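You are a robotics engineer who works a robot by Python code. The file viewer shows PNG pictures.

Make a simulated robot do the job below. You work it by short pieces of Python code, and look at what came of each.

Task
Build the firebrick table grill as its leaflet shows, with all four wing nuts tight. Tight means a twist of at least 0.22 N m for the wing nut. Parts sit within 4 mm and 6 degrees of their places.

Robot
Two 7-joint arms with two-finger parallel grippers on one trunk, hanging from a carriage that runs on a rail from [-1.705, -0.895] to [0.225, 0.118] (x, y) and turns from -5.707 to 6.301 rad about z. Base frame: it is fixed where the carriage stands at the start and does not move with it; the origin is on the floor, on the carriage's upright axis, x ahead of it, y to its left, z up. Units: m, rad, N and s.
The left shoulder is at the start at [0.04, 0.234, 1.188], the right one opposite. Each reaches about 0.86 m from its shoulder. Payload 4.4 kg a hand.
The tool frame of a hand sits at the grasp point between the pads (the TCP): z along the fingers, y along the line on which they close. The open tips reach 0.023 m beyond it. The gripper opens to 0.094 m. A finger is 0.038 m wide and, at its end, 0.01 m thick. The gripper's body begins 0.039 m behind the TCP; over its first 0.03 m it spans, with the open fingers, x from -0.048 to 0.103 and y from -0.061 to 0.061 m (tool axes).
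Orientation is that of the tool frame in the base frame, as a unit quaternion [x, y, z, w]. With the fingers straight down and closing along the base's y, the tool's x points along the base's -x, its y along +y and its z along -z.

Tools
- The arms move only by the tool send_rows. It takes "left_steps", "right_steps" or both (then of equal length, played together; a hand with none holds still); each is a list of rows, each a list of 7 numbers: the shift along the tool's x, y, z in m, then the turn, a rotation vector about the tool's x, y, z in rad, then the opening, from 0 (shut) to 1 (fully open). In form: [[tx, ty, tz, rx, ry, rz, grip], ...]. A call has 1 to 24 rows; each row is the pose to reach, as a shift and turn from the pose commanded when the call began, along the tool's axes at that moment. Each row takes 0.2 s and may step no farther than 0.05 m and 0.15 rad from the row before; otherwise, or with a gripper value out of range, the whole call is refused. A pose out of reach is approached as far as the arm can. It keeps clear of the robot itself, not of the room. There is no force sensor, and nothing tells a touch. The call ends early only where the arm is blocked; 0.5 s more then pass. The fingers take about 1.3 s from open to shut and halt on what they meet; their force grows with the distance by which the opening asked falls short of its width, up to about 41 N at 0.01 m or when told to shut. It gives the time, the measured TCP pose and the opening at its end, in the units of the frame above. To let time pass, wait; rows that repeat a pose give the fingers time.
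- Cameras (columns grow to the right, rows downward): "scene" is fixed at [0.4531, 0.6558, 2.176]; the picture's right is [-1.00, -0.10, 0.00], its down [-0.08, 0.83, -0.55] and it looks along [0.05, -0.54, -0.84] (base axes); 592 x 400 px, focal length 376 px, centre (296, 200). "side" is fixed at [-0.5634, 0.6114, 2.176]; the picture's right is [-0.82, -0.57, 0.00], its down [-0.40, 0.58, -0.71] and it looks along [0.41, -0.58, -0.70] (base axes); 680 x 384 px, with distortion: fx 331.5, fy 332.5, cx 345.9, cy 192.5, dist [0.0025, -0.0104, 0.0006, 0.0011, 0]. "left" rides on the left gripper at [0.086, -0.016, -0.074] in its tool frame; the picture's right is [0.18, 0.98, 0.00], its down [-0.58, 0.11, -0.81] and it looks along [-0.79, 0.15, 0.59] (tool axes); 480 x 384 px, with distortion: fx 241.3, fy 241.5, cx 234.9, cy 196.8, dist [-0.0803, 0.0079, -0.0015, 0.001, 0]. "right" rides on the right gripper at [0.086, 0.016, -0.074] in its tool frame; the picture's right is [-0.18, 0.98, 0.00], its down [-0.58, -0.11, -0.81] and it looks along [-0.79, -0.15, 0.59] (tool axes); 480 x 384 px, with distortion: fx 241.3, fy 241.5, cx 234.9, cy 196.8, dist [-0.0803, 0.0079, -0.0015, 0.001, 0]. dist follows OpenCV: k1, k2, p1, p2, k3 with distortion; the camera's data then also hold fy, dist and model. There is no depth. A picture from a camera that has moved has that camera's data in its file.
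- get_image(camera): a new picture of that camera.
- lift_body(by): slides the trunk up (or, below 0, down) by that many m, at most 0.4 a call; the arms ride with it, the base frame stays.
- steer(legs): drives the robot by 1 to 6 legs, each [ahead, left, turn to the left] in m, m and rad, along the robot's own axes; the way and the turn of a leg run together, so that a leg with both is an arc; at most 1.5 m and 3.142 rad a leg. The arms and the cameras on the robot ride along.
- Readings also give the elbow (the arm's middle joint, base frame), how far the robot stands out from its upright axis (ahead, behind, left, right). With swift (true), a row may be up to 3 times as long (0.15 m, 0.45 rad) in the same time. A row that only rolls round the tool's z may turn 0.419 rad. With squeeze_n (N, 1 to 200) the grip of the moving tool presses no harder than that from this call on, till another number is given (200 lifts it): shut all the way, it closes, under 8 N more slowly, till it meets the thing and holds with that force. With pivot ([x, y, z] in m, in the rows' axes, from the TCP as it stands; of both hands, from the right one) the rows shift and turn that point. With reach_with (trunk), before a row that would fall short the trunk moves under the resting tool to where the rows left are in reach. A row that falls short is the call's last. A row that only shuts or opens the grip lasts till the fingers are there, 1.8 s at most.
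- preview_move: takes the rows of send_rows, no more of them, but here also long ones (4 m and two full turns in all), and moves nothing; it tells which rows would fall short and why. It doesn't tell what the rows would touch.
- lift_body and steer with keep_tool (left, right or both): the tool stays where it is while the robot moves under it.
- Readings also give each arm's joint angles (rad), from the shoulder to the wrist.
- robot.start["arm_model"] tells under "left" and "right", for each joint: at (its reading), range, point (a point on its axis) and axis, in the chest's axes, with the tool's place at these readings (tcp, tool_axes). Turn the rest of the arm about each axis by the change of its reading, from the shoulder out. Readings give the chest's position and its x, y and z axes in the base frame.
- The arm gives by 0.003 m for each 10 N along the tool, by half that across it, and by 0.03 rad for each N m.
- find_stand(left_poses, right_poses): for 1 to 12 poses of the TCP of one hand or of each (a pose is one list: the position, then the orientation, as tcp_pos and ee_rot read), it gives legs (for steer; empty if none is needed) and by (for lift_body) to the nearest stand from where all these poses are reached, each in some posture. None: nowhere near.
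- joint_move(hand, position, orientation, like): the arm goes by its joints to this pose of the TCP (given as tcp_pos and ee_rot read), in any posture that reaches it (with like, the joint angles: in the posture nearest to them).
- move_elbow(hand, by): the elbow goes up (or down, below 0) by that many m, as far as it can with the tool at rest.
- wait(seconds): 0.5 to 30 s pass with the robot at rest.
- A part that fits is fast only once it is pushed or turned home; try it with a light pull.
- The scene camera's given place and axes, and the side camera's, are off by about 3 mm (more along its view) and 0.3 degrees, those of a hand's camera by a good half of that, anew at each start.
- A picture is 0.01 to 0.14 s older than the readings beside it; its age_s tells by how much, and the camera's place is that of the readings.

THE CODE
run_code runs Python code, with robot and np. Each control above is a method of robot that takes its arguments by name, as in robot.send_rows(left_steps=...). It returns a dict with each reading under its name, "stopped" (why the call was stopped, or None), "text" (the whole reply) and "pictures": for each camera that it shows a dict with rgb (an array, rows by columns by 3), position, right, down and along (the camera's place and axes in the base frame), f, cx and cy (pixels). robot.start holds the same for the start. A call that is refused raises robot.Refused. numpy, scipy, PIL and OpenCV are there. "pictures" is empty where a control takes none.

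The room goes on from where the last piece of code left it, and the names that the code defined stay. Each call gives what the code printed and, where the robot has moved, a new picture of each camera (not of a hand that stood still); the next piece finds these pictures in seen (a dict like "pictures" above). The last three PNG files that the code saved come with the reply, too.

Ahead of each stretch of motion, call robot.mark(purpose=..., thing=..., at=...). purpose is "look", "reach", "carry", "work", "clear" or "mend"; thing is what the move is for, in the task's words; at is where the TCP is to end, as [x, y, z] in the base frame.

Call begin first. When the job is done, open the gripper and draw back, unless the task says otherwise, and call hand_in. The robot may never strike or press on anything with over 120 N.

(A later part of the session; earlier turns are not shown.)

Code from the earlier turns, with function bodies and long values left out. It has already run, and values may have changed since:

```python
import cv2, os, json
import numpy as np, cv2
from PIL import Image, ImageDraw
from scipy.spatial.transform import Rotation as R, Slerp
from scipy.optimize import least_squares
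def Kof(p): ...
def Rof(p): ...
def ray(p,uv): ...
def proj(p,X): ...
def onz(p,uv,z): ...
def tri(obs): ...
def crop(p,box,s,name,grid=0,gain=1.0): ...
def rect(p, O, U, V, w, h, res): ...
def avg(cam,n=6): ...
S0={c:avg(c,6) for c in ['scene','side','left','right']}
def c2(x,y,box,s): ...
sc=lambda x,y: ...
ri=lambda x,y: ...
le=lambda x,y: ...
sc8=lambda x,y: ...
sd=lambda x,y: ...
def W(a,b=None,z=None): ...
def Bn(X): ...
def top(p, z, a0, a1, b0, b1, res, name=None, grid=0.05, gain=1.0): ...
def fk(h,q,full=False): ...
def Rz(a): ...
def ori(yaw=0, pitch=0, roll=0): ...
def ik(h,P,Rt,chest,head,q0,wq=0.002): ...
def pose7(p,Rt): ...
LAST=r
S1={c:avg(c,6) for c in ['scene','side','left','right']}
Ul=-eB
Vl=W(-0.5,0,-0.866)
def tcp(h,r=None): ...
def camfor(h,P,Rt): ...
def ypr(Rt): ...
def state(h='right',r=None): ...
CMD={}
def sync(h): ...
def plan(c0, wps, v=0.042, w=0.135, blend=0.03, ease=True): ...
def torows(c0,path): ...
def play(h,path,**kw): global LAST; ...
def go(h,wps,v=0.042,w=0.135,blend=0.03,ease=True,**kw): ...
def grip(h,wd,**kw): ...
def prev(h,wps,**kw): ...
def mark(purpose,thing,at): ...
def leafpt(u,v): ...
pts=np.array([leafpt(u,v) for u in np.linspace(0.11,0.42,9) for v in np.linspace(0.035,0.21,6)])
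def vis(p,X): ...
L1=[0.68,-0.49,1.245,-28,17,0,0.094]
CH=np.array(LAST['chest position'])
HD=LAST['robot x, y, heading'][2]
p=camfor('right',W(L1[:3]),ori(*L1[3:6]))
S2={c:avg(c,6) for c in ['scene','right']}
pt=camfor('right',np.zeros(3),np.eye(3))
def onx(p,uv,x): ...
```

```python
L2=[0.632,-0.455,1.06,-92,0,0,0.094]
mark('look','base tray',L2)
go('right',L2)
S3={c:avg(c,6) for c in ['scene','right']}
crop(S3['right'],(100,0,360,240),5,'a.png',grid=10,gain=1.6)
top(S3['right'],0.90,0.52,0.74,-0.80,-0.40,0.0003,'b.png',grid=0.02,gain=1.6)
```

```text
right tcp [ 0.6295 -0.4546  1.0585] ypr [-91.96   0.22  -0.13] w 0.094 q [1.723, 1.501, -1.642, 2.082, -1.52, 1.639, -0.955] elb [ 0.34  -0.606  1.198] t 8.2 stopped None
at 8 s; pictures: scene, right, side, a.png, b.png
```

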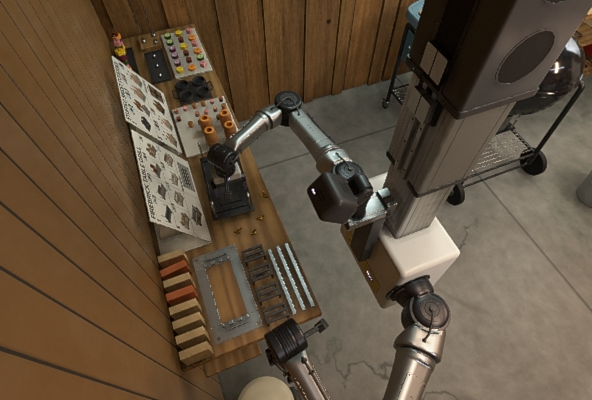

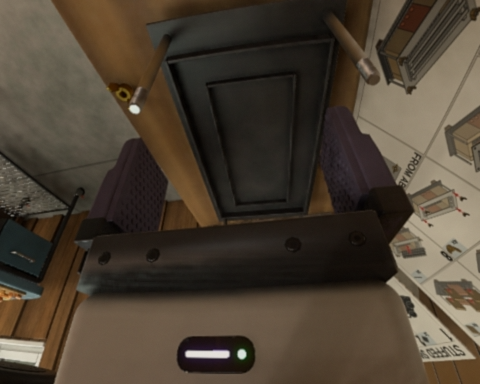

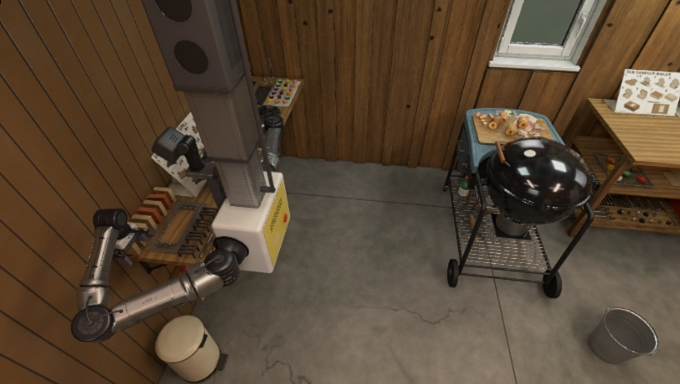

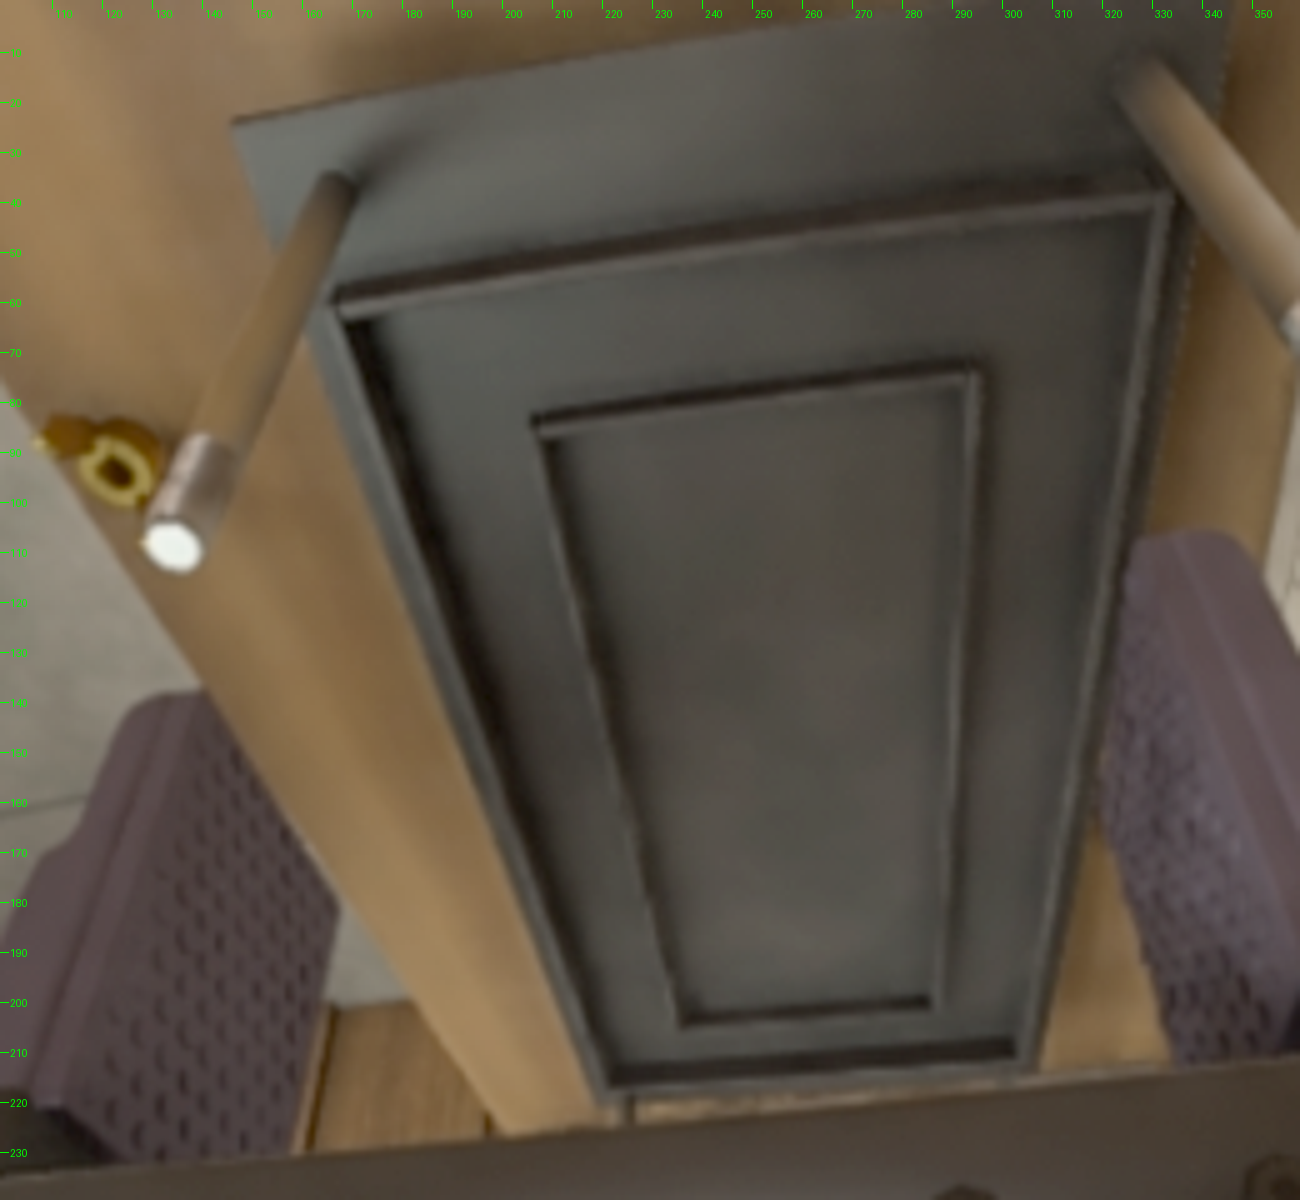

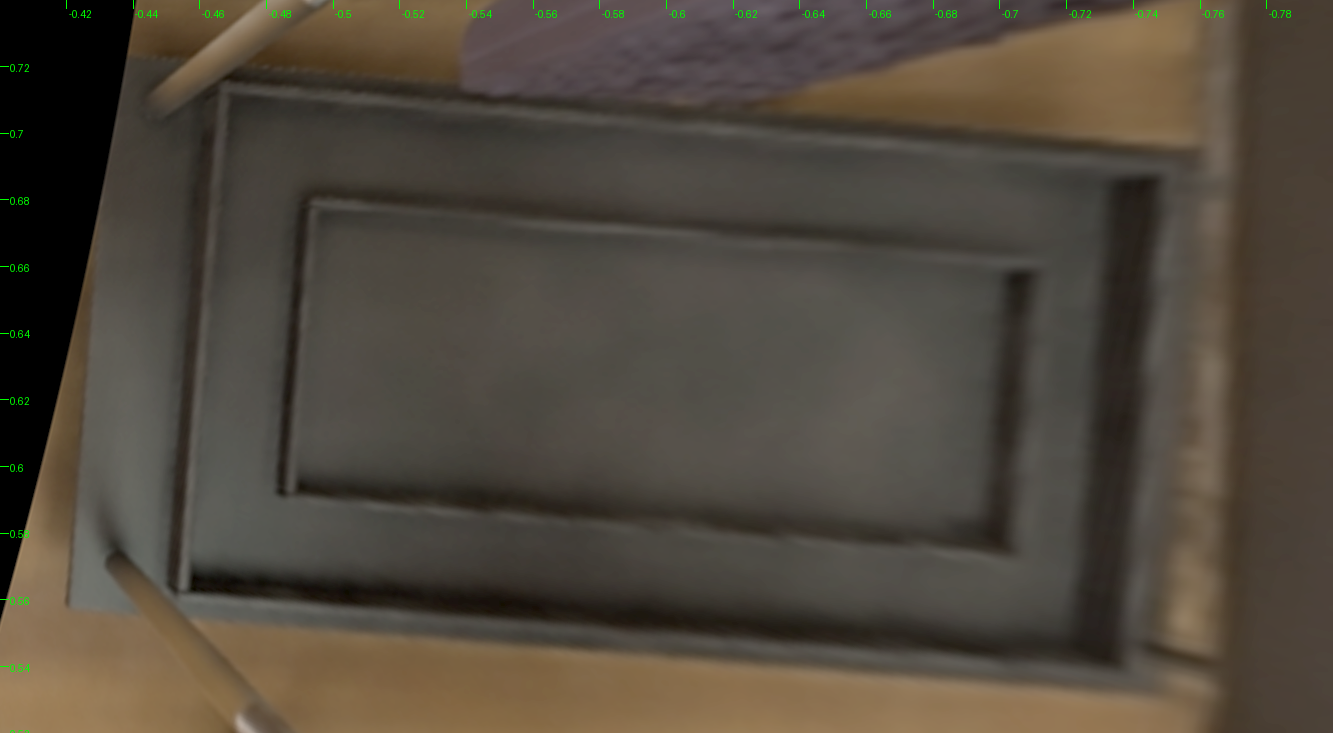

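```python
def camintool(p,r,h='right'):
    P,Rt=tcp(h,r); return Rt.T@(p['position']-P), Rof(p)@Rt
print(camintool(robot.start['pictures']['right'],robot.start))
print(camintool(S3['right'],LAST))
r=robot.get_image(camera='right'); print(r.keys()); print(r['pictures']['right']['position'],S3['right']['position'],seen['right']['position'],LAST['pictures'].keys())
print(LAST['text'])
P,Rt=fk('right',np.array(LAST['right_joint angles'])); Rc=np.array(LAST['chest axes']).T
print(Bn(np.array(LAST['chest position'])+Rc@P),ypr(Rc@Rt))
print(camintool(robot.start['pictures']['left'],robot.start,'left'))
print(os.listdir('pics'))
```

```text
(array([ 0.0883,  0.0168, -0.0746]), array([[-0.1882,  0.9821, -0.0023],
       [-0.5804, -0.1132, -0.8064],
       [-0.7923, -0.1504,  0.5912]]))
(array([ 0.0872,  0.0159, -0.0752]), array([[-0.1851,  0.9827,  0.0011],
       [-0.5831, -0.1089, -0.805 ],
       [-0.791 , -0.1497,  0.5932]]))
dict_keys(['stopped', 'text', 'taken', 'pictures'])
[ 0.7452 -0.0242  1.1333] [ 0.7452 -0.0242  1.1333] [ 0.7452 -0.0242  1.1333] dict_keys([])
clock: 8.2
left_tcp_pos: [0.4894, 0.4708, 1.1749]
left_ee_rot: [-0.24, 0.971, -0.001, 0.0]
left_width: 0.094
left_joint angles: [1.606, 0.789, -1.147, 2.124, 1.841, -1.936, 1.391]
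left_elbow: [0.2808, 0.689, 1.2114]
right_tcp_pos: [0.7687, -0.11, 1.0585]
right_ee_rot: [0.532, 0.847, -0.002, 0.001]
right_width: 0.094
right_joint angles: [1.723, 1.501, -1.642, 2.082, -1.52, 1.639, -0.955]
right_elbow: [0.5825, -0.3785, 1.198]
right joints allow a turn about the tool's z of: [3.84, -1.92]
trunk travel left (down, up): [-0.325, 0.445]
robot x, y, heading: [0.2153, 0.1113, 0.481]
stands out: [0.455, 0.094, 0.557, 0.675]
chest position: [0.2176, 0.1148, 1.1911]
chest axes: [[0.8864, 0.4629, -0.0001], [-0.4629, 0.8864, 0.0], [0.0001, 0.0, 1.0]]
[ 0.6297 -0.4535  1.0583] [-92.0346   0.0029  -0.2212]
(array([ 0.0859, -0.0158, -0.0751]), array([[ 0.1841,  0.9829,  0.0022],
       [-0.5811,  0.1106, -0.8063],
       [-0.7927,  0.1472,  0.5916]]))
['001_scene.png', '021_right.json', '014_left.png', '001_right.png', '012_side.png', '040_side.png', '083_right.json', '061_scene.json', '057_scene.png', '036_scene.png', '044_left.png', '086_right.json', '085_left.json', '071_scene.png', '011_side.png', '041_side.png', '074_scene.png', '010_side.png', '063_scene.png', '085_side.png', '048_left.png', '079_right.png', '042_side.png', '009_side.png', '000_scene.png', '071_left.png', '057_side.png', '071_scene.json', '062_scene.png', '047_left.png', '031_scene.json', '076_scene.json', '000_left.json', '045_left.json', '060_scene.png', '016_left.json', '006_scene.png', '070_right.json', '078_scene.json', '029_scene.png', '057_side.json', '001_right.json', '036_scene.json', '000_left.png', '002_scene.png', '080_right.json', '038_side.json', '007_scene.png', '022_right.png', '068_right.json', '037_scene.png', '059_scene.png', '008_side.json', '060_scene.json', '069_right.json', '040_side.json', '029_right.json', '017_left.json', '062_scene.json', '066_right.png', '033_scene.png',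 '073_scene.json', '000_scene.json', '071_side.json', '015_left.png', '052_right.png', '029_side.json', '054_right.png', '029_left.png', '023_right.png', '071_side.png', '049_left.png', '044_left.json', '029_right.png', '084_right.png', '082_right.png', '086_right.png', '029_side.png', '013_side.json', '053_right.png', '021_right.png', '001_side.png', '059_scene.json', '001_side.json', '026_scene.png', '005_scene.png', '034_scene.png', '074_scene.json', '039_side.json', '071_right.png', '018_left.png', '010_side.json', '049_left.json', '051_right.json', '005_scene.json', '003_scene.json', '026_scene.json', '045_left.png', '031_left.json', '075_scene.json', '003_scene.png', '000_right.png', '043_side.png', '081_right.png', '068_right.png', '080_right.png', '077_scene.png', '009_side.json', '035_scene.json', '077_scene.json', '081_right.json', '017_left.png', '057_left.json', '065_right.png', '020_right.json', '001_left.png', '048_left.json', '047_left.json', '085_right.png', '050_right.json', '024_right.png', '042_side.json', '085_left.png', '046_left.json', '084_right.json', '006_scene.json', '043_side.json', '067_right.png', '031_right.png', '029_left.json', '053_right.json', '085_right.json', '001_left.json', '018_left.json', '031_side.png', '064_scene.json', '076_scene.png', '037_scene.json', '075_scene.png', '015_left.json', '032_scene.png', '007_scene.json', '046_left.png', '031_side.json', '014_left.json', '065_right.json', '057_left.png', '025_right.json', '052_right.json', '019_left.json', '038_side.png', '082_right.json', '023_right.json', '071_right.json', '085_scene.png', '029_scene.json', '078_scene.png', '050_right.png', '073_scene.png', '012_side.json', '055_right.png', '019_left.png', '031_left.png', '071_left.json', '004_scene.json', '032_scene.json', '011_side.json',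 '033_scene.json', '002_scene.json', '064_scene.png', '055_right.json', '066_right.json', '057_scene.json', '039_side.png', '057_right.json', '000_side.json', '004_scene.png', '031_scene.png', '051_right.png', '008_side.png', '057_right.png', '083_right.png', '085_side.json', '024_right.json', '070_right.png', '063_scene.json', '041_side.json', '034_scene.json', '016_left.png', '054_right.json', '079_right.json', '022_right.json', '067_right.json', '020_right.png', '013_side.png', '061_scene.png', '035_scene.png', '001_scene.json', '025_right.png', '000_right.json', '000_side.png', '031_right.json', '069_right.png', '085_scene.json']
at 8 s; pictures: none, as the robot has not moved
```

```python
LOG=[(np.array([0.7963,-0.1331,1.2422,-0.1494,0,0]),np.array([0.7963,-0.1331,1.2422,-0.1494,0,0])),
     (np.array(L1[:6]),np.array([0.6792,-0.4889,1.2431,-27.79,16.8,-0.1])),
     (np.array(L2[:6]),np.array([0.6295,-0.4546,1.0585,-91.96,0.22,-0.13]))]
crop(S0['right'],(145,75,315,230),8,'a.png',grid=10,gain=1.7)
crop(S2['right'],(40,0,180,100),9,'b.png',grid=10,gain=1.7)
crop(S3['right'],(310,0,400,100),10,'c.png',grid=10,gain=1.5)
```

```text
at 8 s; pictures: a.png, b.png, c.png
```

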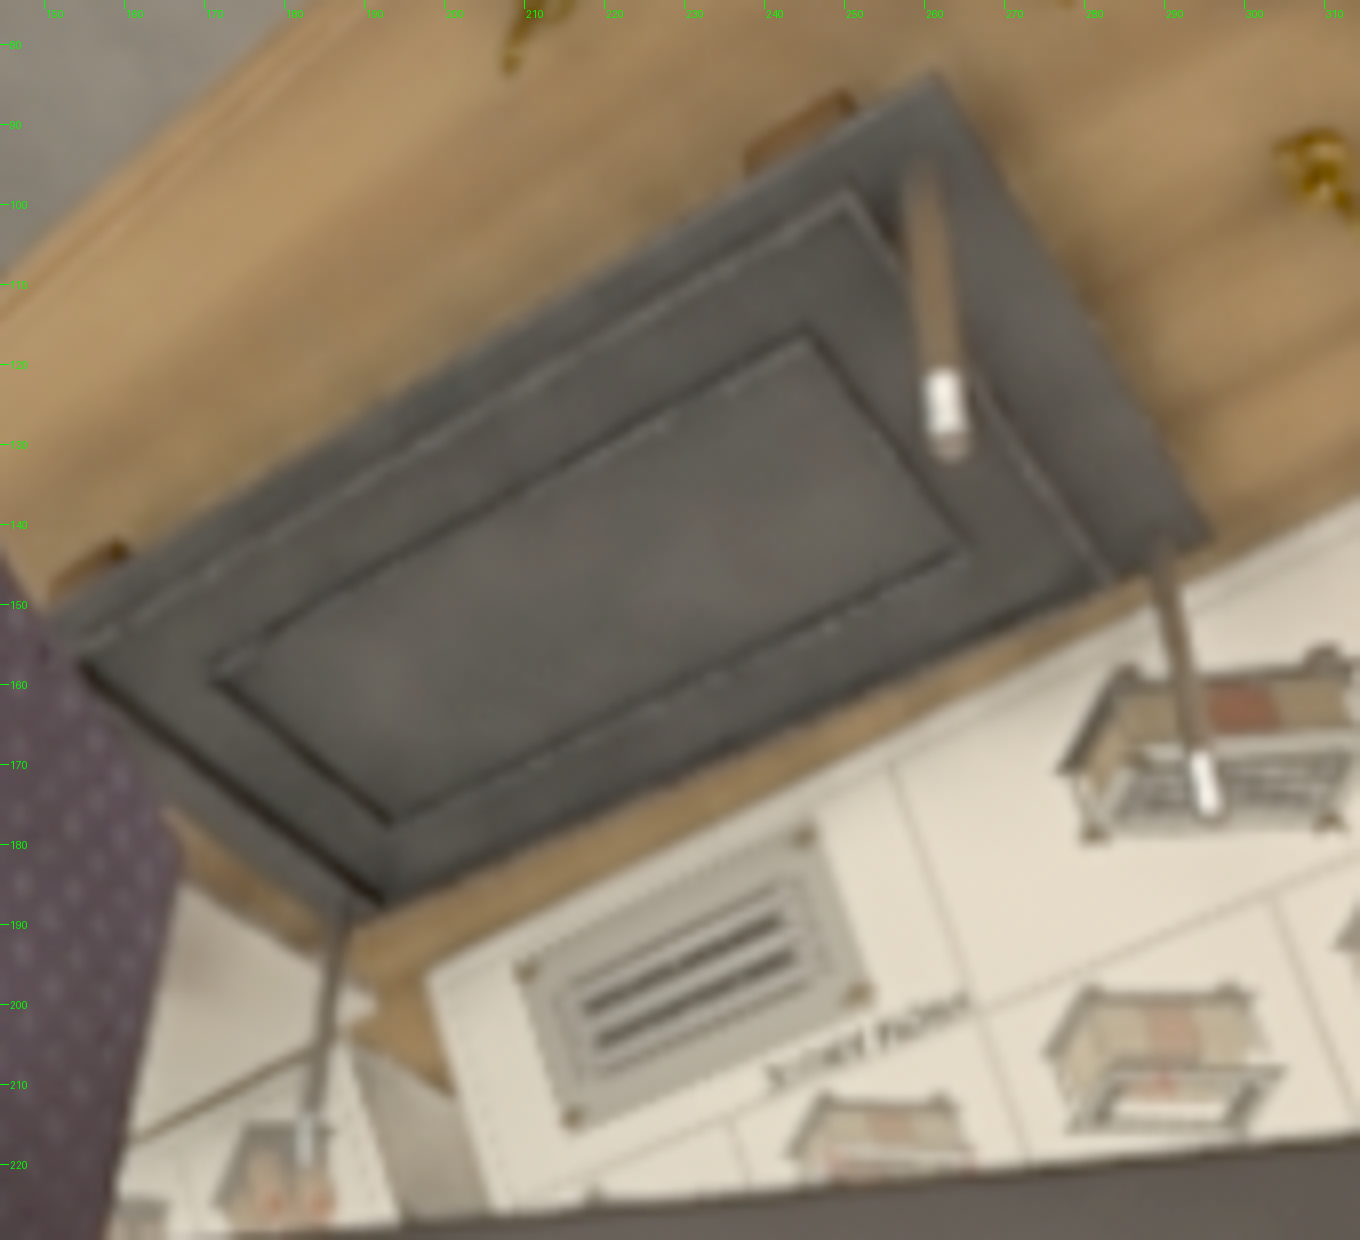

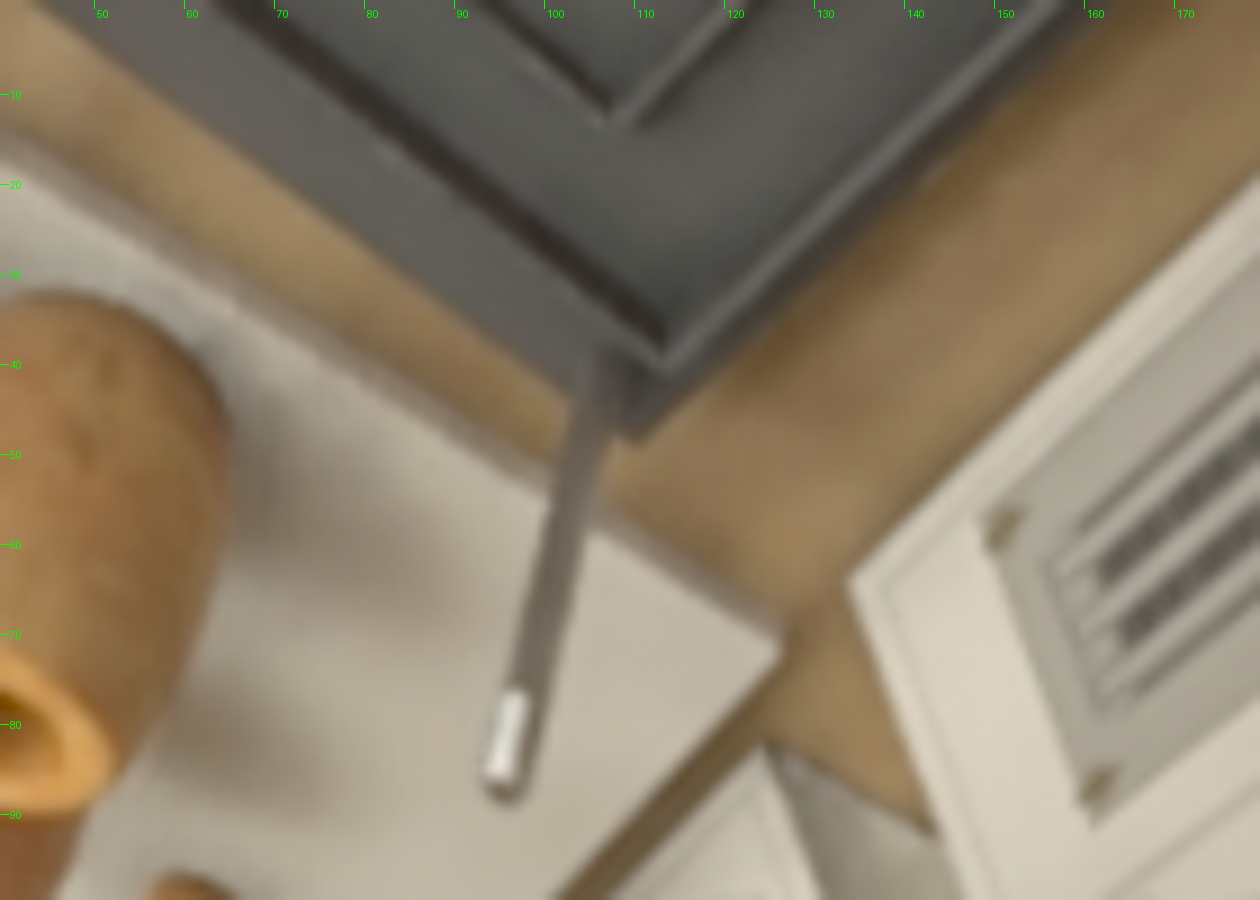

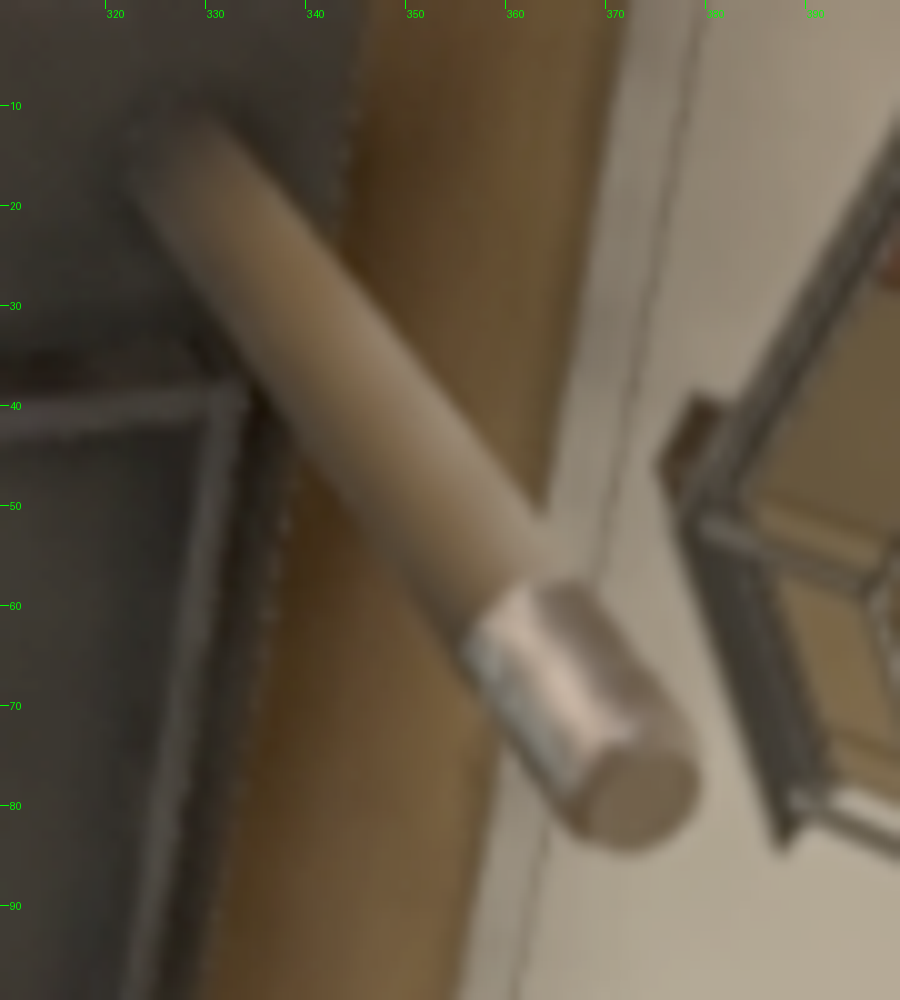

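```python
lib5=r'''
def _mount(h):
    s=1 if h=='right' else -1
    al=np.array([-0.792,-0.149*s,0.592]); al/=np.linalg.norm(al)
    rt=np.array([-0.149*s,0.792,0]); rt/=np.linalg.norm(rt)
    return np.array([0.0863,0.016*s,-0.0744]),np.array([rt,np.cross(al,rt),al])
MOUNT={h:_mount(h) for h in ('left','right')}
def shot(cam,n=5,p=None,r=None):
    # picture with a fused tool pose (mean of the TCP reading and the camera's reading)
    p=dict(p or avg(cam,n)); p['cam']=cam
    if cam in MOUNT:
        mp,mR=MOUNT[cam]; P1,R1=tcp(cam,r)
        R2=Rof(p).T@mR; R2=R.from_matrix(R2).as_matrix()
        Rm=R.from_matrix([R1,R2]).mean().as_matrix()
        P2=p['position']-Rm@mp
        p['P']=(P1+P2)/2; p['R']=Rm; p['cmd']=CMD[cam].copy() if cam in CMD else None
    return p
HE={'left':np.zeros(6),'right':np.zeros(6),'scene':np.zeros(6),'side':np.zeros(6)}
def cal(p,he=None,d=None):
    he=HE[p['cam']] if he is None else he
    d=p.get('d',np.zeros(6)) if d is None else d
    q=dict(p)
    if 'P' in p:
        mp,mR=MOUNT[p['cam']]
        Rt=R.from_rotvec(d[3:]).as_matrix()@p['R']; P=p['P']+d[:3]
        q['position']=P+Rt@(mp+he[:3]); M=(Rt@R.from_rotvec(he[3:]).as_matrix()@mR.T).T
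        q['Pc']=P; q['Rc']=Rt
    else:
        q['position']=p['position']+he[:3]; M=(R.from_rotvec(he[3:]).as_matrix()@Rof(p).T).T
    q['right'],q['down'],q['along']=M
    return q
def toolcam(h,he=None):
    p=dict(robot.start['pictures'][h]); p['cam']=h; p['P']=np.zeros(3); p['R']=np.eye(3); return cal(p,he)
def px(box,s): return lambda x,y:np.array([box[0]+(x+.5)/s-.5, box[1]+(y+.5)/s-.5])
def bundle(par,obs,pics,priors={},fixhe=False,extra=None,sd=(0.0006,0.0015),show=True):
    # par: dict of start values; obs: (picname, fn(par)->bench point, uv, sigma)
    names=list(par); pn=sorted({o[0] for o in obs}); hp=[n for n in pn if 'P' in pics[n]]
    cams=[] if fixhe else sorted({pics[n]['cam'] for n in pn})
    x0=np.r_[[par[k] for k in names],np.zeros(6*len(hp)),np.concatenate([HE[c] for c in cams]) if cams else []]
    def un(x):
        Q=dict(zip(names,x)); i=len(names)
        D={n:x[i+6*j:i+6*j+6] for j,n in enumerate(hp)}; i+=6*len(hp)
        H=dict(HE); H.update({c:x[i+6*j:i+6*j+6] for j,c in enumerate(cams)})
        return Q,D,H
    def f(x):
        Q,D,H=un(x); C={n:cal(pics[n],H[pics[n]['cam']],D.get(n,np.zeros(6))) for n in pn}
        r=[(proj(C[n],W(fn(Q)))-uv)/s for n,fn,uv,s in obs]
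        r+=[D[n]/np.repeat(sd,3) for n in hp]
        r+=[H[c]/np.repeat((0.0016,0.003) if c in MOUNT else (0.004,0.005),3) for c in cams]
        r+=[[(Q[k]-m)/s] for k,(m,s) in priors.items()]
        if extra: r.append(extra(Q,H))
        return np.concatenate(r)
    s=least_squares(f,x0,x_scale=1e-3,loss='soft_l1',f_scale=2.0,method='trf')
    Q,D,H=un(s.x); cov=np.linalg.pinv(s.jac.T@s.jac); sg=np.sqrt(np.diag(cov))
    res=s.fun[:2*len(obs)].reshape(-1,2)*np.array([o[3] for o in obs])[:,None]
    if show:
        print({k:'%.4f+-%.4f'%(Q[k],sg[i]) for i,k in enumerate(names)})
        print('rms px',np.sqrt((res**2).mean()),'worst',[(obs[i][0],i,np.round(res[i],1)) for i in np.argsort(-np.abs(res).max(1))[:4]])
        for c in cams: print(c,np.round(H[c]*1000,1))
    return Q,D,H
def TP(T,u,v,z):
    a=T['yaw']; return np.array([T['A']+v*np.cos(a)-u*np.sin(a),T['B']+v*np.sin(a)+u*np.cos(a),z])
def overlay(p,segs,box,s,name,gain=1.5,grid=10):
    im=crop(p,box,s,None,grid,gain); d=ImageDraw.Draw(im); c=cal(p) if 'cam' in p else p
    for sg in segs:
        col=(0,255,0)
        if isinstance(sg,tuple): sg,col=sg
        sg=np.array(sg,float); X=np.concatenate([np.linspace(a,b,8) for a,b in zip(sg[:-1],sg[1:])])
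        uv=proj(c,W(X))
        if (uv<-5000).any(): continue
        uv=(uv-box[:2]+.5)*s-.5; d.line([tuple(x) for x in uv],fill=col)
    im.save(name)
def rectl(T,hu,hv,z,u0=0,v0=0): return [TP(T,u0+a*hu,v0+b*hv,z) for a,b in [(1,1),(1,-1),(-1,-1),(-1,1),(1,1)]]
'''
open('lib5.py','w').write(lib5); exec(lib5)
def fake(h,b,y): return {h+'_tcp_pos':W(b),h+'_ee_rot':R.from_matrix(ori(*y)).as_quat()}
PIC={'r0':shot('right',p=S0['right'],r=robot.start),'l0':shot('left',p=S0['left'],r=robot.start),
     'r1':shot('right',p=S1['right'],r=fake('right',[0.7963,-0.1331,1.2422],[-0.1494,0,0])),
     'l1':shot('left',p=S1['left'],r=fake('left',[0.6521,0.1893,1.1752],[0.0732,-0.0275,-0.1112])),
     'r2':shot('right',p=S2['right'],r=fake('right',[0.6792,-0.4889,1.2431],[-27.79,16.8,-0.1])),
     'r3':shot('right',p=S3['right']),'s':shot('scene',p=S2['scene']),'s0':shot('scene',p=S0['scene'])}
plate=lambda a,b:(lambda Q:TP(Q,a*Q['pu'],b*Q['pv'],Q['z']))
rodb=lambda a,b:(lambda Q:TP(Q,a*Q['ru'],b*Q['rv'],Q['z']))
rodt=lambda a,b:(lambda Q:TP(Q,a*Q['ru'],b*Q['rv'],Q['z']+Q['rh']))
orim=lambda a,b,o,t:(lambda Q:TP(Q,a*(Q['ou']+o*Q['t']),b*(Q['ov']+o*Q['t']),Q['z']+t*Q['oh']))
irim=lambda a,b,o,t:(lambda Q:TP(Q,a*(Q['iu']+o*Q['t']),b*(Q['iv']+o*Q['t']),Q['z']+t*Q['ih']))
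OT=[]
def add(L,n,f,items,s=0.6):
    for fn,xy in items: L.append((n,fn,f(*xy),s))
add(OT,'r3',px((100,0),5),[(plate(1,-1),(232,122)),(rodb(1,-1),(338,188)),(rodt(1,-1),(173,547)),(orim(1,-1,1,1),(330,304)),(orim(1,-1,0,1),(347,320)),
 (orim(1,1,1,1),(1172,190)),(orim(1,1,0,1),(1155,208)),(orim(1,-1,1,0),(338,287)),(orim(-1,-1,0,1),(612,1088)),(orim(-1,1,0,1),(1015,1057)),(orim(-1,1,0,0),(1012,1037)),
 (irim(1,-1,1,1),(533,425)),(irim(1,-1,0,1),(546,438)),(irim(1,1,1,1),(980,368)),(irim(1,1,0,1),(967,383)),(irim(-1,-1,0,1),(684,1025)),(irim(-1,1,0,1),(932,1007)),(irim(-1,1,0,0),(930,996))])
add(OT,'r3',px((310,0),10),[(rodt(1,1),(637,800)),(rodb(1,1),(178,160))])
add(OT,'r2',px((40,0),9),[(rodt(-1,1),(503,782)),(plate(-1,1),(637,443)),(orim(-1,1,0,1),(667,352)),(irim(-1,1,0,1),(613,115)),(rodb(-1,1),(600,372))])
add(OT,'r0',px((145,75),8),[(plate(1,-1),(936,70)),(plate(1,1),(1216,538)),(rodt(1,-1),(949,445)),(rodt(1,1),(1210,812)),(rodt(-1,1),(307,1163)),(orim(1,-1,1,1),(845,190)),(irim(1,-1,1,1),(808,335)),(orim(-1,1,0,1),(385,907)),(irim(-1,1,0,1),(395,825))])
add(OT,'s',px((170,90),8),[(rodt(1,-1),(625,828)),(rodt(1,1),(338,900)),(rodt(-1,-1),(491,372)),(plate(1,-1),(680,963)),(plate(1,1),(355,1045))],0.8)
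T0=dict(A=0.627,B=-0.595,yaw=-0.08,z=0.9,pu=0.166,pv=0.083,ru=0.153,rv=0.069,rh=0.11,ou=0.14,ov=0.072,oh=0.008,iu=0.106,iv=0.041,ih=0.004,t=0.003)
T,D,H=bundle(T0,OT,PIC)
print({k:np.round(v*1000,1) for k,v in D.items()})
HE.update(H)
for k in D: PIC[k]['d']=D[k]
def traysegs(T): return [rectl(T,T['pu'],T['pv'],T['z']),rectl(T,T['ou'],T['ov'],T['z']+T['oh']),rectl(T,T['ou']+T['t'],T['ov']+T['t'],T['z']+T['oh']),rectl(T,T['iu'],T['iv'],T['z']+T['ih']),rectl(T,T['iu']+T['t'],T['iv']+T['t'],T['z']+T['ih'])]+[[rodb(a,b)(T),rodt(a,b)(T)] for a in (1,-1) for b in (1,-1)]
overlay(PIC['r3'],traysegs(T),(110,0,390,240),5,'a.png',gain=1.7)
```

```text
{'A': '0.6281+-0.0010', 'B': '-0.5879+-0.0012', 'yaw': '-0.0824+-0.0029', 'z': '0.9056+-0.0026', 'pu': '0.1641+-0.0009', 'pv': '0.0814+-0.0006', 'ru': '0.1505+-0.0008', 'rv': '0.0674+-0.0005', 'rh': '0.1046+-0.0009', 'ou': '0.1330+-0.0008', 'ov': '0.0702+-0.0005', 'oh': '0.0087+-0.0007', 'iu': '0.1036+-0.0006', 'iv': '0.0405+-0.0004', 'ih': '0.0056+-0.0008', 't': '0.0025+-0.0002'}
rms px 0.4037407638146453 worst [('r2', np.int64(24), array([ 0.7, -1.3])), ('r3', np.int64(1), array([-0.,  1.])), ('r3', np.int64(9), array([0.9, 0.1])), ('r3', np.int64(2), array([ 0.6, -0.9]))]
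right [ 2.8  0.6 -1.3  2.5 -2.7  0.8]
scene [-0.3 -0.2  0.1 -0.9  0.7  0.4]
{'r0': array([ 0.4, -0.1,  0.6, -0.1, -2.2, -0.7]), 'r2': array([-0.6, -0.1, -0.2,  0.1,  1.4, -0.8]), 'r3': array([ 0.2,  0.2, -0.4, -0.3,  0.2,  1.4])}
at 8 s; pictures: a.png
```

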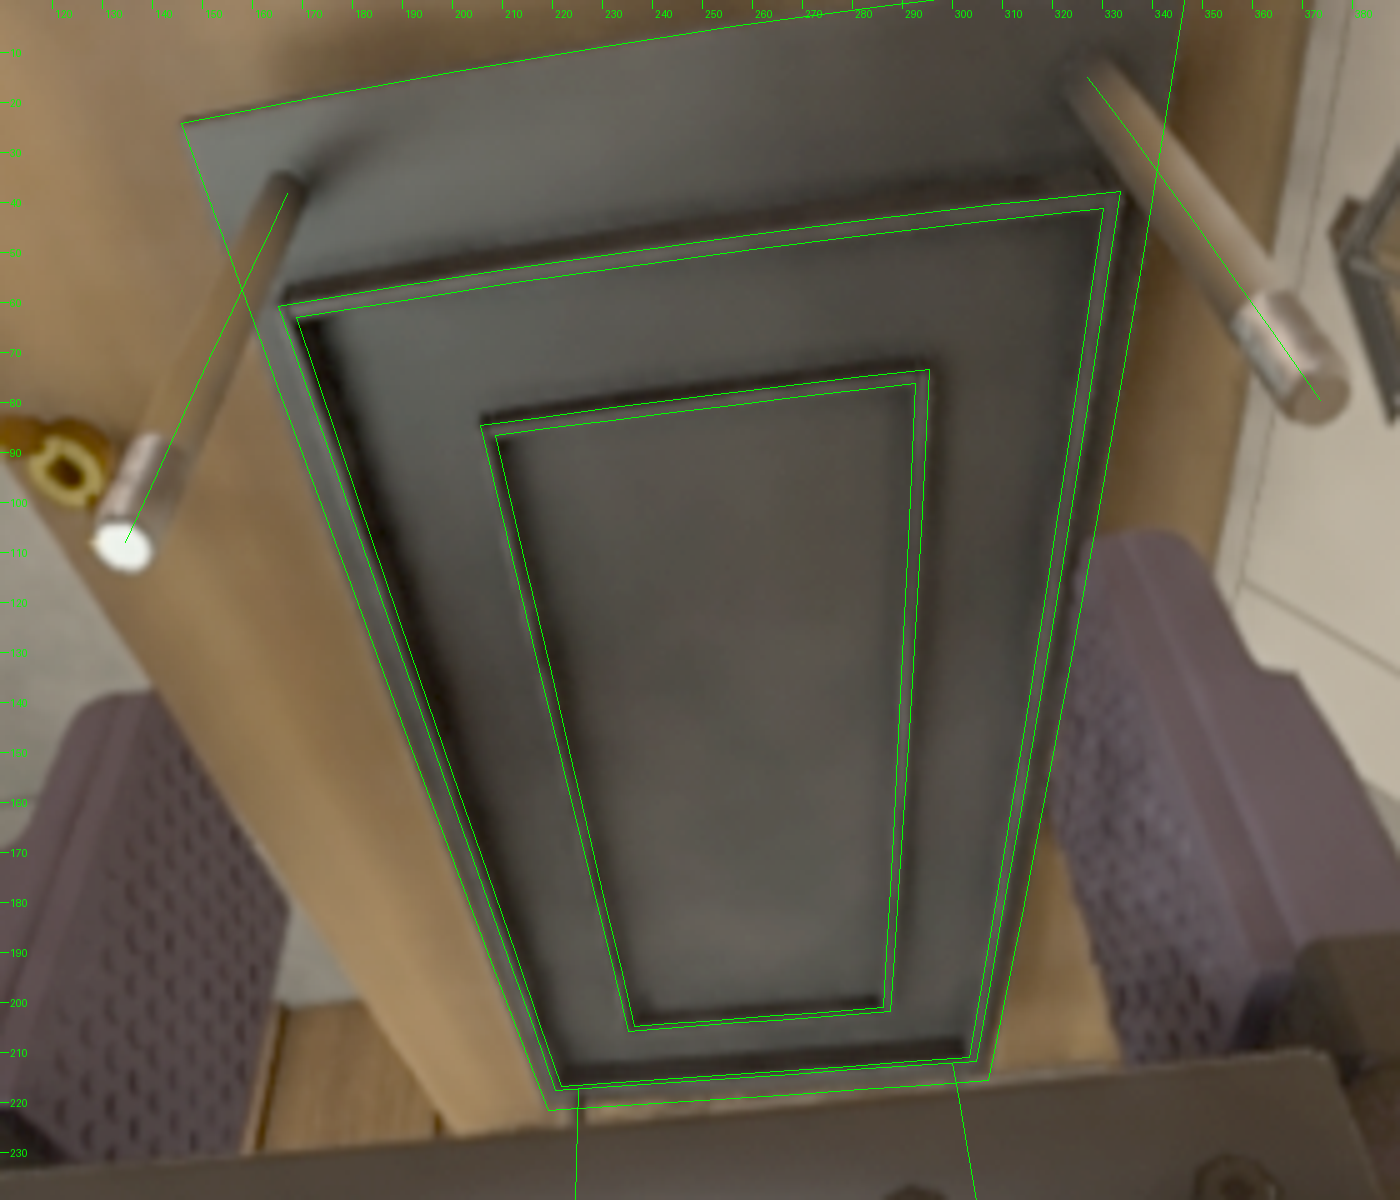

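```python
def BX(Q,n,kind,sa,sb,top):
    a=Q[n+'y']; da=sa*Q[kind+'a']; db=sb*Q[kind+'b']
    return np.array([Q[n+'A']+da*np.cos(a)-db*np.sin(a),Q[n+'B']+da*np.sin(a)+db*np.cos(a),Q['zt']+top*Q[kind+'h']])
G=lambda i,sa,sb,t=1:(lambda Q:BX(Q,'g%d'%i,'g',sa,sb,t))
GL=lambda i,sb:(lambda Q:BX(Q,'g%d'%i,'g',-1,sb*0.88,0))
K=lambda i,sa,sb,t=1:(lambda Q:BX(Q,'b%d'%i,'b',sa,sb,t))
OG=[]; OB=[]
add(OG,'l0',px((100,10),5),[(G(1,-1,-1),(795,485)),(G(1,-1,1),(948,452)),(G(1,1,1),(977,647)),(G(1,1,-1),(843,673)),(GL(1,-1),(797,427)),(GL(1,1),(928,393)),
 (G(2,-1,-1),(562,545)),(G(2,-1,1),(705,512)),(G(2,1,1),(762,692)),(G(2,1,-1),(638,720)),(GL(2,-1),(575,488)),(GL(2,1),(697,455)),
 (G(3,-1,-1),(350,603)),(G(3,-1,1),(485,572)),(G(3,1,1),(563,738)),(G(3,1,-1),(447,765)),(GL(3,-1),(376,547)),(GL(3,1),(484,515)),
 (G(4,-1,1),(278,628)),(G(4,1,1),(382,778)),(G(4,1,-1),(275,805)),(GL(4,1),(292,572))])
add(OG,'r0',px((300,0),5),[(G(4,-1,-1),(280,208)),(G(4,-1,1),(440,118)),(G(4,1,1),(495,326)),(G(4,1,-1),(352,403)),(GL(4,-1),(255,168)),(GL(4,1),(386,84)),(G(3,-1,-1),(540,45)),(G(3,1,-1),(586,274)),(G(3,1,1),(748,193))])
bd={8:[(108,418),(180,405),(233,643),(296,632),None,(240,282)],7:[(246,397),(318,378),(382,622),(446,604),None,(367,255)],6:[(402,353),(482,340),(490,598),(558,584),(440,232),(506,220)],
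5:[(560,318),(645,303),(628,574),(698,563),(580,200),(648,188)],4:[(728,288),(817,270),(770,550),(843,539),(722,172),(795,156)],3:[(903,253),(993,238),(915,526),(992,514),(870,143),(947,129)],
2:[(1080,222),(1172,206),(1066,505),(1143,492),(1022,115),(1100,101)],1:[(1262,197),(1355,181),(1218,481),(1296,469),(1177,92),(1256,77)]}
order=[(-1,-1,1),(-1,1,1),(1,-1,1),(1,1,1),(-1,-1,0),(-1,1,0)]
def addb(n,f,bd,s=0.6):
    for i,l in bd.items(): add(OB,n,f,[(K(i,*o),xy) for o,xy in zip(order,l) if xy],s)
addb('r1',px((100,0),5),bd)
addb('r0',px((300,0),5),{6:[(585,775),(650,757),(612,888),(667,868),(507,645),(560,623)],5:[(712,718),(783,697),(728,845),(785,825),(617,592),(675,568)],4:[(845,672),None,(845,795),None,(737,537),(797,513)]})
addb('l1',px((0,0),6),{4:[(78,833),(172,847),(222,1050),(302,1058),(237,640),(317,645)],3:[(258,852),(352,863),(372,1052),None,(398,657),(475,668)],2:[(442,877),None,None,None,(563,677),None]})
addb('s0',px((150,235),7),{1:[(398,742),(413,797),(200,820),(213,878),None,(443,830)],8:[(227,95),(237,138),(52,152),(63,197),None,None]},0.8)
PT=lambda n:(lambda Q:np.array([Q[n+'A'],Q[n+'B'],Q[n+'z']]))
OL=[('r1',PT('L'),np.array([81.5,198]),1),('r2',PT('L'),np.array([452.5,122.5]),1),('s0',PT('L'),px((120,120),8)(241,810),1)]
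Q=dict(T); Q.update(zt=0.878,ga=0.04,gb=0.025,gh=0.03,ba=0.044,bb=0.012,bh=0.08,LA=0.909,LB=-0.357,Lz=1.143)
for i in range(1,5): Q.update({'g%dA'%i:0.627,'g%dB'%i:0.0-0.079*(i-1),'g%dy'%i:0})
for i in range(1,9): Q.update({'b%dA'%i:0.905,'b%dB'%i:0.025-0.049*(i-1),'b%dy'%i:0})
def refit(Q,obs,**kw):
    Q,D,H=bundle(Q,obs,PIC,**kw); HE.update(H)
    for k in D: PIC[k]['d']=D[k]
    return Q
Q=refit(Q,OT+OG+OB+OL)
crop(S3['right'],(60,120,200,250),8,'a.png',grid=10,gain=1.9)
crop(S2['right'],(300,90,420,230),8,'b.png',grid=10,gain=1.7)
```

```text
{'A': '0.6276+-0.0009', 'B': '-0.5880+-0.0011', 'yaw': '-0.0838+-0.0026', 'z': '0.9059+-0.0021', 'pu': '0.1641+-0.0008', 'pv': '0.0815+-0.0006', 'ru': '0.1505+-0.0007', 'rv': '0.0675+-0.0004', 'rh': '0.1048+-0.0008', 'ou': '0.1330+-0.0007', 'ov': '0.0703+-0.0004', 'oh': '0.0088+-0.0007', 'iu': '0.1036+-0.0006', 'iv': '0.0405+-0.0003', 'ih': '0.0057+-0.0008', 't': '0.0025+-0.0002', 'zt': '0.8782+-0.0021', 'ga': '0.0402+-0.0003', 'gb': '0.0245+-0.0002', 'gh': '0.0336+-0.0008', 'ba': '0.0436+-0.0002', 'bb': '0.0122+-0.0001', 'bh': '0.0867+-0.0006', 'LA': '0.9073+-0.0017', 'LB': '-0.3556+-0.0014', 'Lz': '1.1426+-0.0020', 'g1A': '0.6273+-0.0015', 'g1B': '0.0008+-0.0013', 'g1y': '-0.0076+-0.0107', 'g2A': '0.6270+-0.0014', 'g2B': '-0.0778+-0.0011', 'g2y': '-0.0111+-0.0111', 'g3A': '0.6275+-0.0013', 'g3B': '-0.1563+-0.0009', 'g3y': '-0.0173+-0.0080', 'g4A': '0.6279+-0.0012', 'g4B': '-0.2352+-0.0009', 'g4y': '-0.0046+-0.0078', 'b1A': '0.9010+-0.0014', 'b1B': '0.0272+-0.0011', 'b1y': '0.0043+-0.0086', 'b2A': '0.9008+-0.0014', 'b2B': '-0.0212+-0.0010', 'b2y': '0.0017+-0.0090', 'b3A': '0.9006+-0.0014', 'b3B': '-0.0701+-0.0010', 'b3y': '-0.0071+-0.0081', 'b4A': '0.9011+-0.0014', 'b4B': '-0.1184+-0.0010', 'b4y': '0.0026+-0.0066', 'b5A': '0.9008+-0.0014',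 'b5B': '-0.1670+-0.0011', 'b5y': '-0.0016+-0.0078', 'b6A': '0.9013+-0.0014', 'b6B': '-0.2157+-0.0011', 'b6y': '-0.0031+-0.0081', 'b7A': '0.9029+-0.0015', 'b7B': '-0.2618+-0.0013', 'b7y': '0.1127+-0.0115', 'b8A': '0.9010+-0.0014', 'b8B': '-0.3131+-0.0014', 'b8y': '-0.0103+-0.0113'}
rms px 0.3868336320681542 worst [('l1', np.int64(140), array([0.6, 2. ])), ('r0', np.int64(122), array([0.7, 1.7])), ('r2', np.int64(24), array([ 0.7, -1.3])), ('r3', np.int64(1), array([0. , 1.1]))]
left [-0.1  0.4  1.  -0.6  0.4 -1.6]
right [ 2.6  0.4 -2.2  2.1 -1.6  2.2]
scene [-1.2  0.8  1.6 -1.3  1.9  2. ]
at 8 s; pictures: a.png, b.png
```

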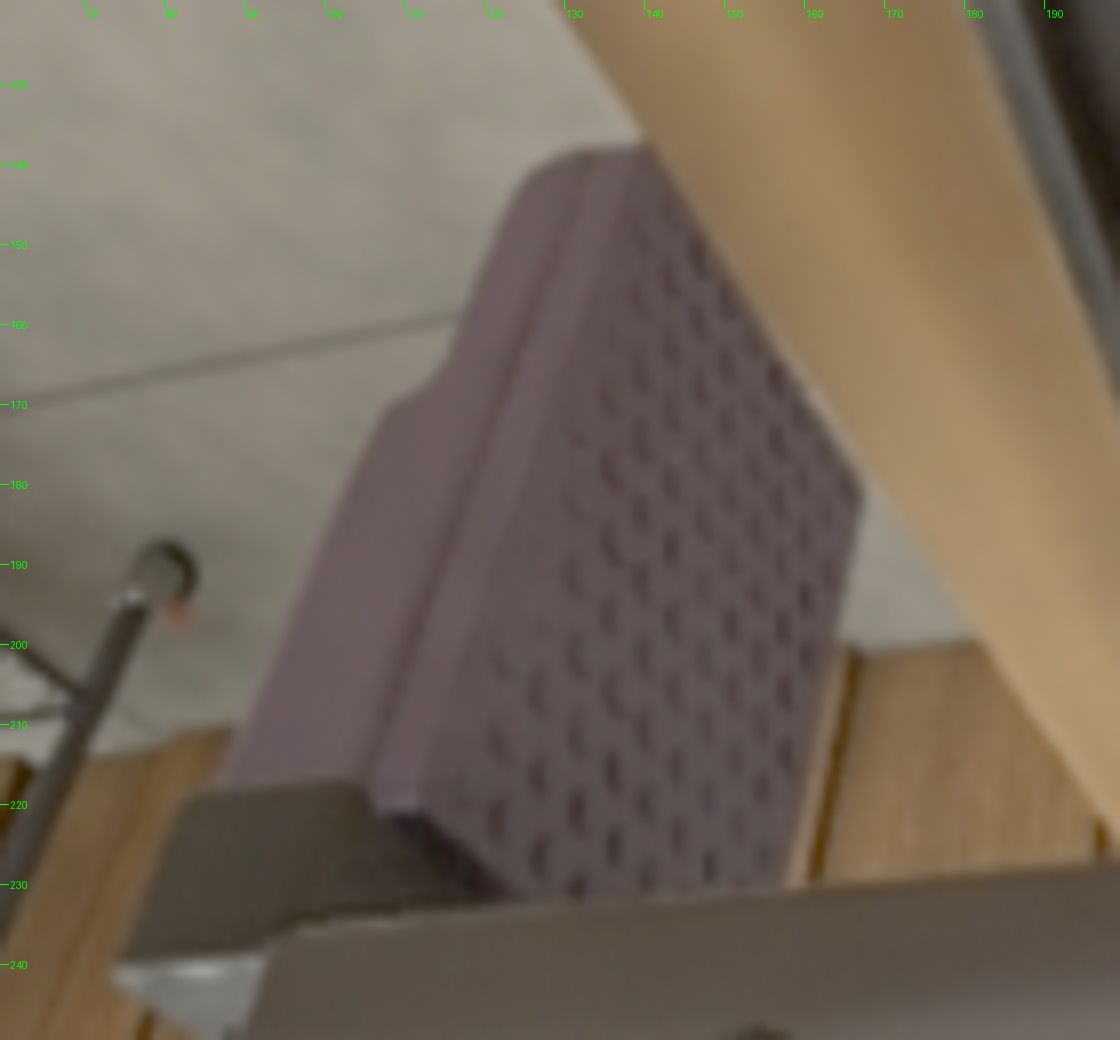

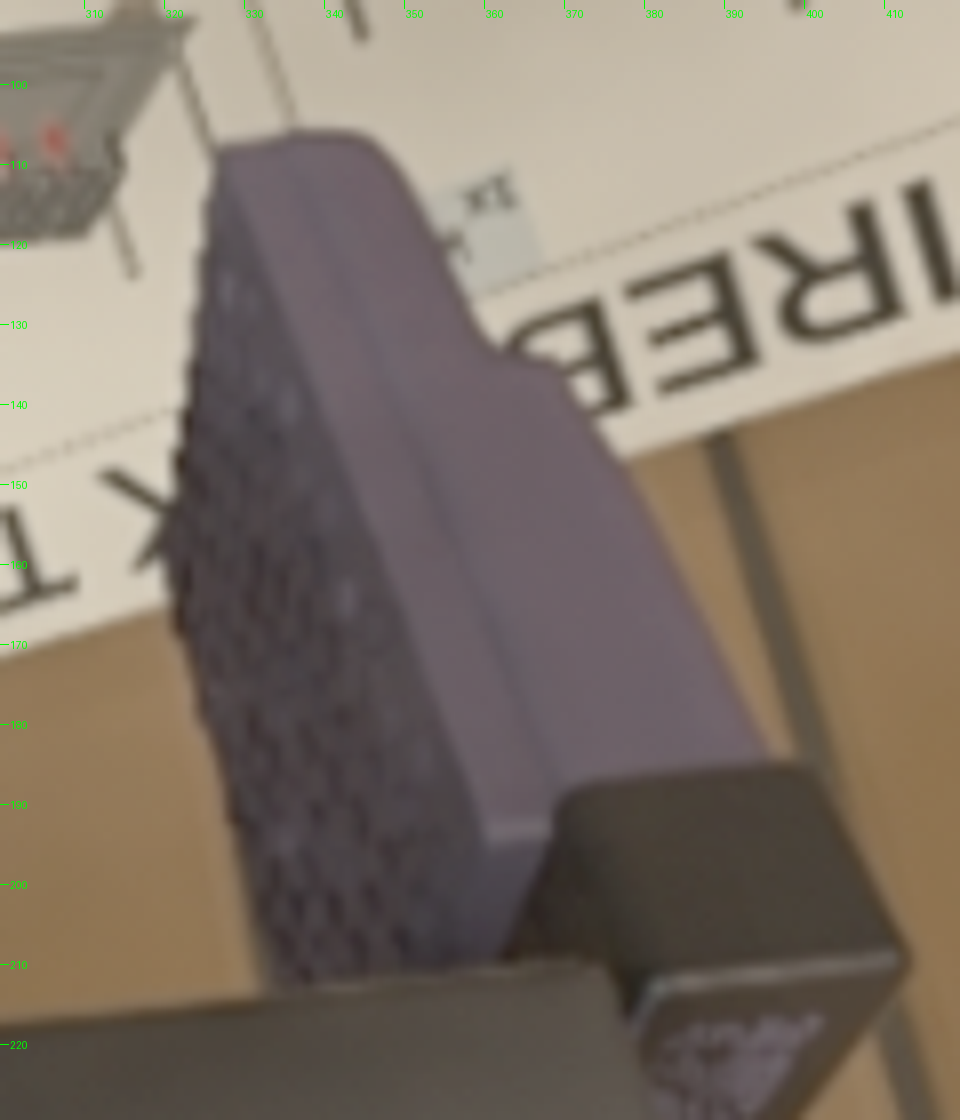

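```python
fa=px((60,120),8); fb=px((300,90),8)
FO=[((1,-1,0),fa(640,147),0.7),((1,1,0),fb(218,150),0.7),((-1,-1,0),fa(865,492),0.8),((-1,1,0),fb(163,560),1.5),((1,-1,1),fa(420,812),0.8),((1,1,1),fb(487,835),0.8)]
def fing(Q,H):
    c=toolcam('right',H['right'])
    return np.concatenate([(proj(c,[a*Q['fx'],b*Q['fy'],Q['ft'] if t else Q['fz']])-uv)/s for (a,b,t),uv,s in FO])
Q.update(fx=0.018,fy=0.047,fz=0.023,ft=-0.027)
PRI={'fx':(0.0185,0.001),'fy':(0.047,0.0005),'fz':(0.0228,0.0006)}
Q=refit(Q,OT+OG+OB+OL,priors=PRI,extra=fing)
print(fing(Q,HE))
```

```text
{'A': '0.6282+-0.0007', 'B': '-0.5876+-0.0010', 'yaw': '-0.0841+-0.0025', 'z': '0.9046+-0.0015', 'pu': '0.1643+-0.0008', 'pv': '0.0816+-0.0006', 'ru': '0.1506+-0.0007', 'rv': '0.0676+-0.0004', 'rh': '0.1049+-0.0008', 'ou': '0.1331+-0.0006', 'ov': '0.0704+-0.0004', 'oh': '0.0088+-0.0007', 'iu': '0.1037+-0.0006', 'iv': '0.0405+-0.0003', 'ih': '0.0057+-0.0008', 't': '0.0025+-0.0002', 'zt': '0.8778+-0.0018', 'ga': '0.0402+-0.0003', 'gb': '0.0245+-0.0002', 'gh': '0.0337+-0.0008', 'ba': '0.0436+-0.0002', 'bb': '0.0122+-0.0001', 'bh': '0.0866+-0.0006', 'LA': '0.9073+-0.0017', 'LB': '-0.3550+-0.0012', 'Lz': '1.1419+-0.0015', 'g1A': '0.6272+-0.0014', 'g1B': '0.0013+-0.0012', 'g1y': '-0.0074+-0.0107', 'g2A': '0.6270+-0.0013', 'g2B': '-0.0772+-0.0010', 'g2y': '-0.0108+-0.0111', 'g3A': '0.6274+-0.0012', 'g3B': '-0.1557+-0.0008', 'g3y': '-0.0172+-0.0080', 'g4A': '0.6279+-0.0011', 'g4B': '-0.2346+-0.0008', 'g4y': '-0.0045+-0.0078', 'b1A': '0.9009+-0.0013', 'b1B': '0.0278+-0.0010', 'b1y': '0.0045+-0.0086', 'b2A': '0.9006+-0.0013', 'b2B': '-0.0206+-0.0009', 'b2y': '0.0018+-0.0089', 'b3A': '0.9004+-0.0012', 'b3B': '-0.0695+-0.0009', 'b3y': '-0.0070+-0.0081', 'b4A': '0.9009+-0.0012', 'b4B': '-0.1177+-0.0009', 'b4y': '0.0026+-0.0066',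 'b5A': '0.9006+-0.0013', 'b5B': '-0.1663+-0.0009', 'b5y': '-0.0017+-0.0078', 'b6A': '0.9011+-0.0013', 'b6B': '-0.2150+-0.0009', 'b6y': '-0.0033+-0.0081', 'b7A': '0.9026+-0.0013', 'b7B': '-0.2610+-0.0012', 'b7y': '0.1121+-0.0114', 'b8A': '0.9008+-0.0013', 'b8B': '-0.3122+-0.0013', 'b8y': '-0.0108+-0.0112', 'fx': '0.0178+-0.0003', 'fy': '0.0471+-0.0003', 'fz': '0.0227+-0.0006', 'ft': '-0.0274+-0.0007'}
rms px 0.387097334779469 worst [('l1', np.int64(140), array([0.6, 2. ])), ('r0', np.int64(122), array([0.7, 1.7])), ('r2', np.int64(24), array([ 0.7, -1.3])), ('r3', np.int64(1), array([-0. ,  1.1]))]
left [-0.1  0.7  1.4 -0.9  0.7 -1.9]
right [ 3.   1.2 -1.2  1.8 -2.2  2.5]
scene [-1.2  0.5  0.8 -0.9  2.2  2.5]
[ 1.1386 -0.137   0.1899 -0.0762 -0.1913 -0.3343  0.301   1.2209 -0.6252 -0.8757 -0.015   0.5773]
at 8 s; pictures: none, as the robot has not moved
```

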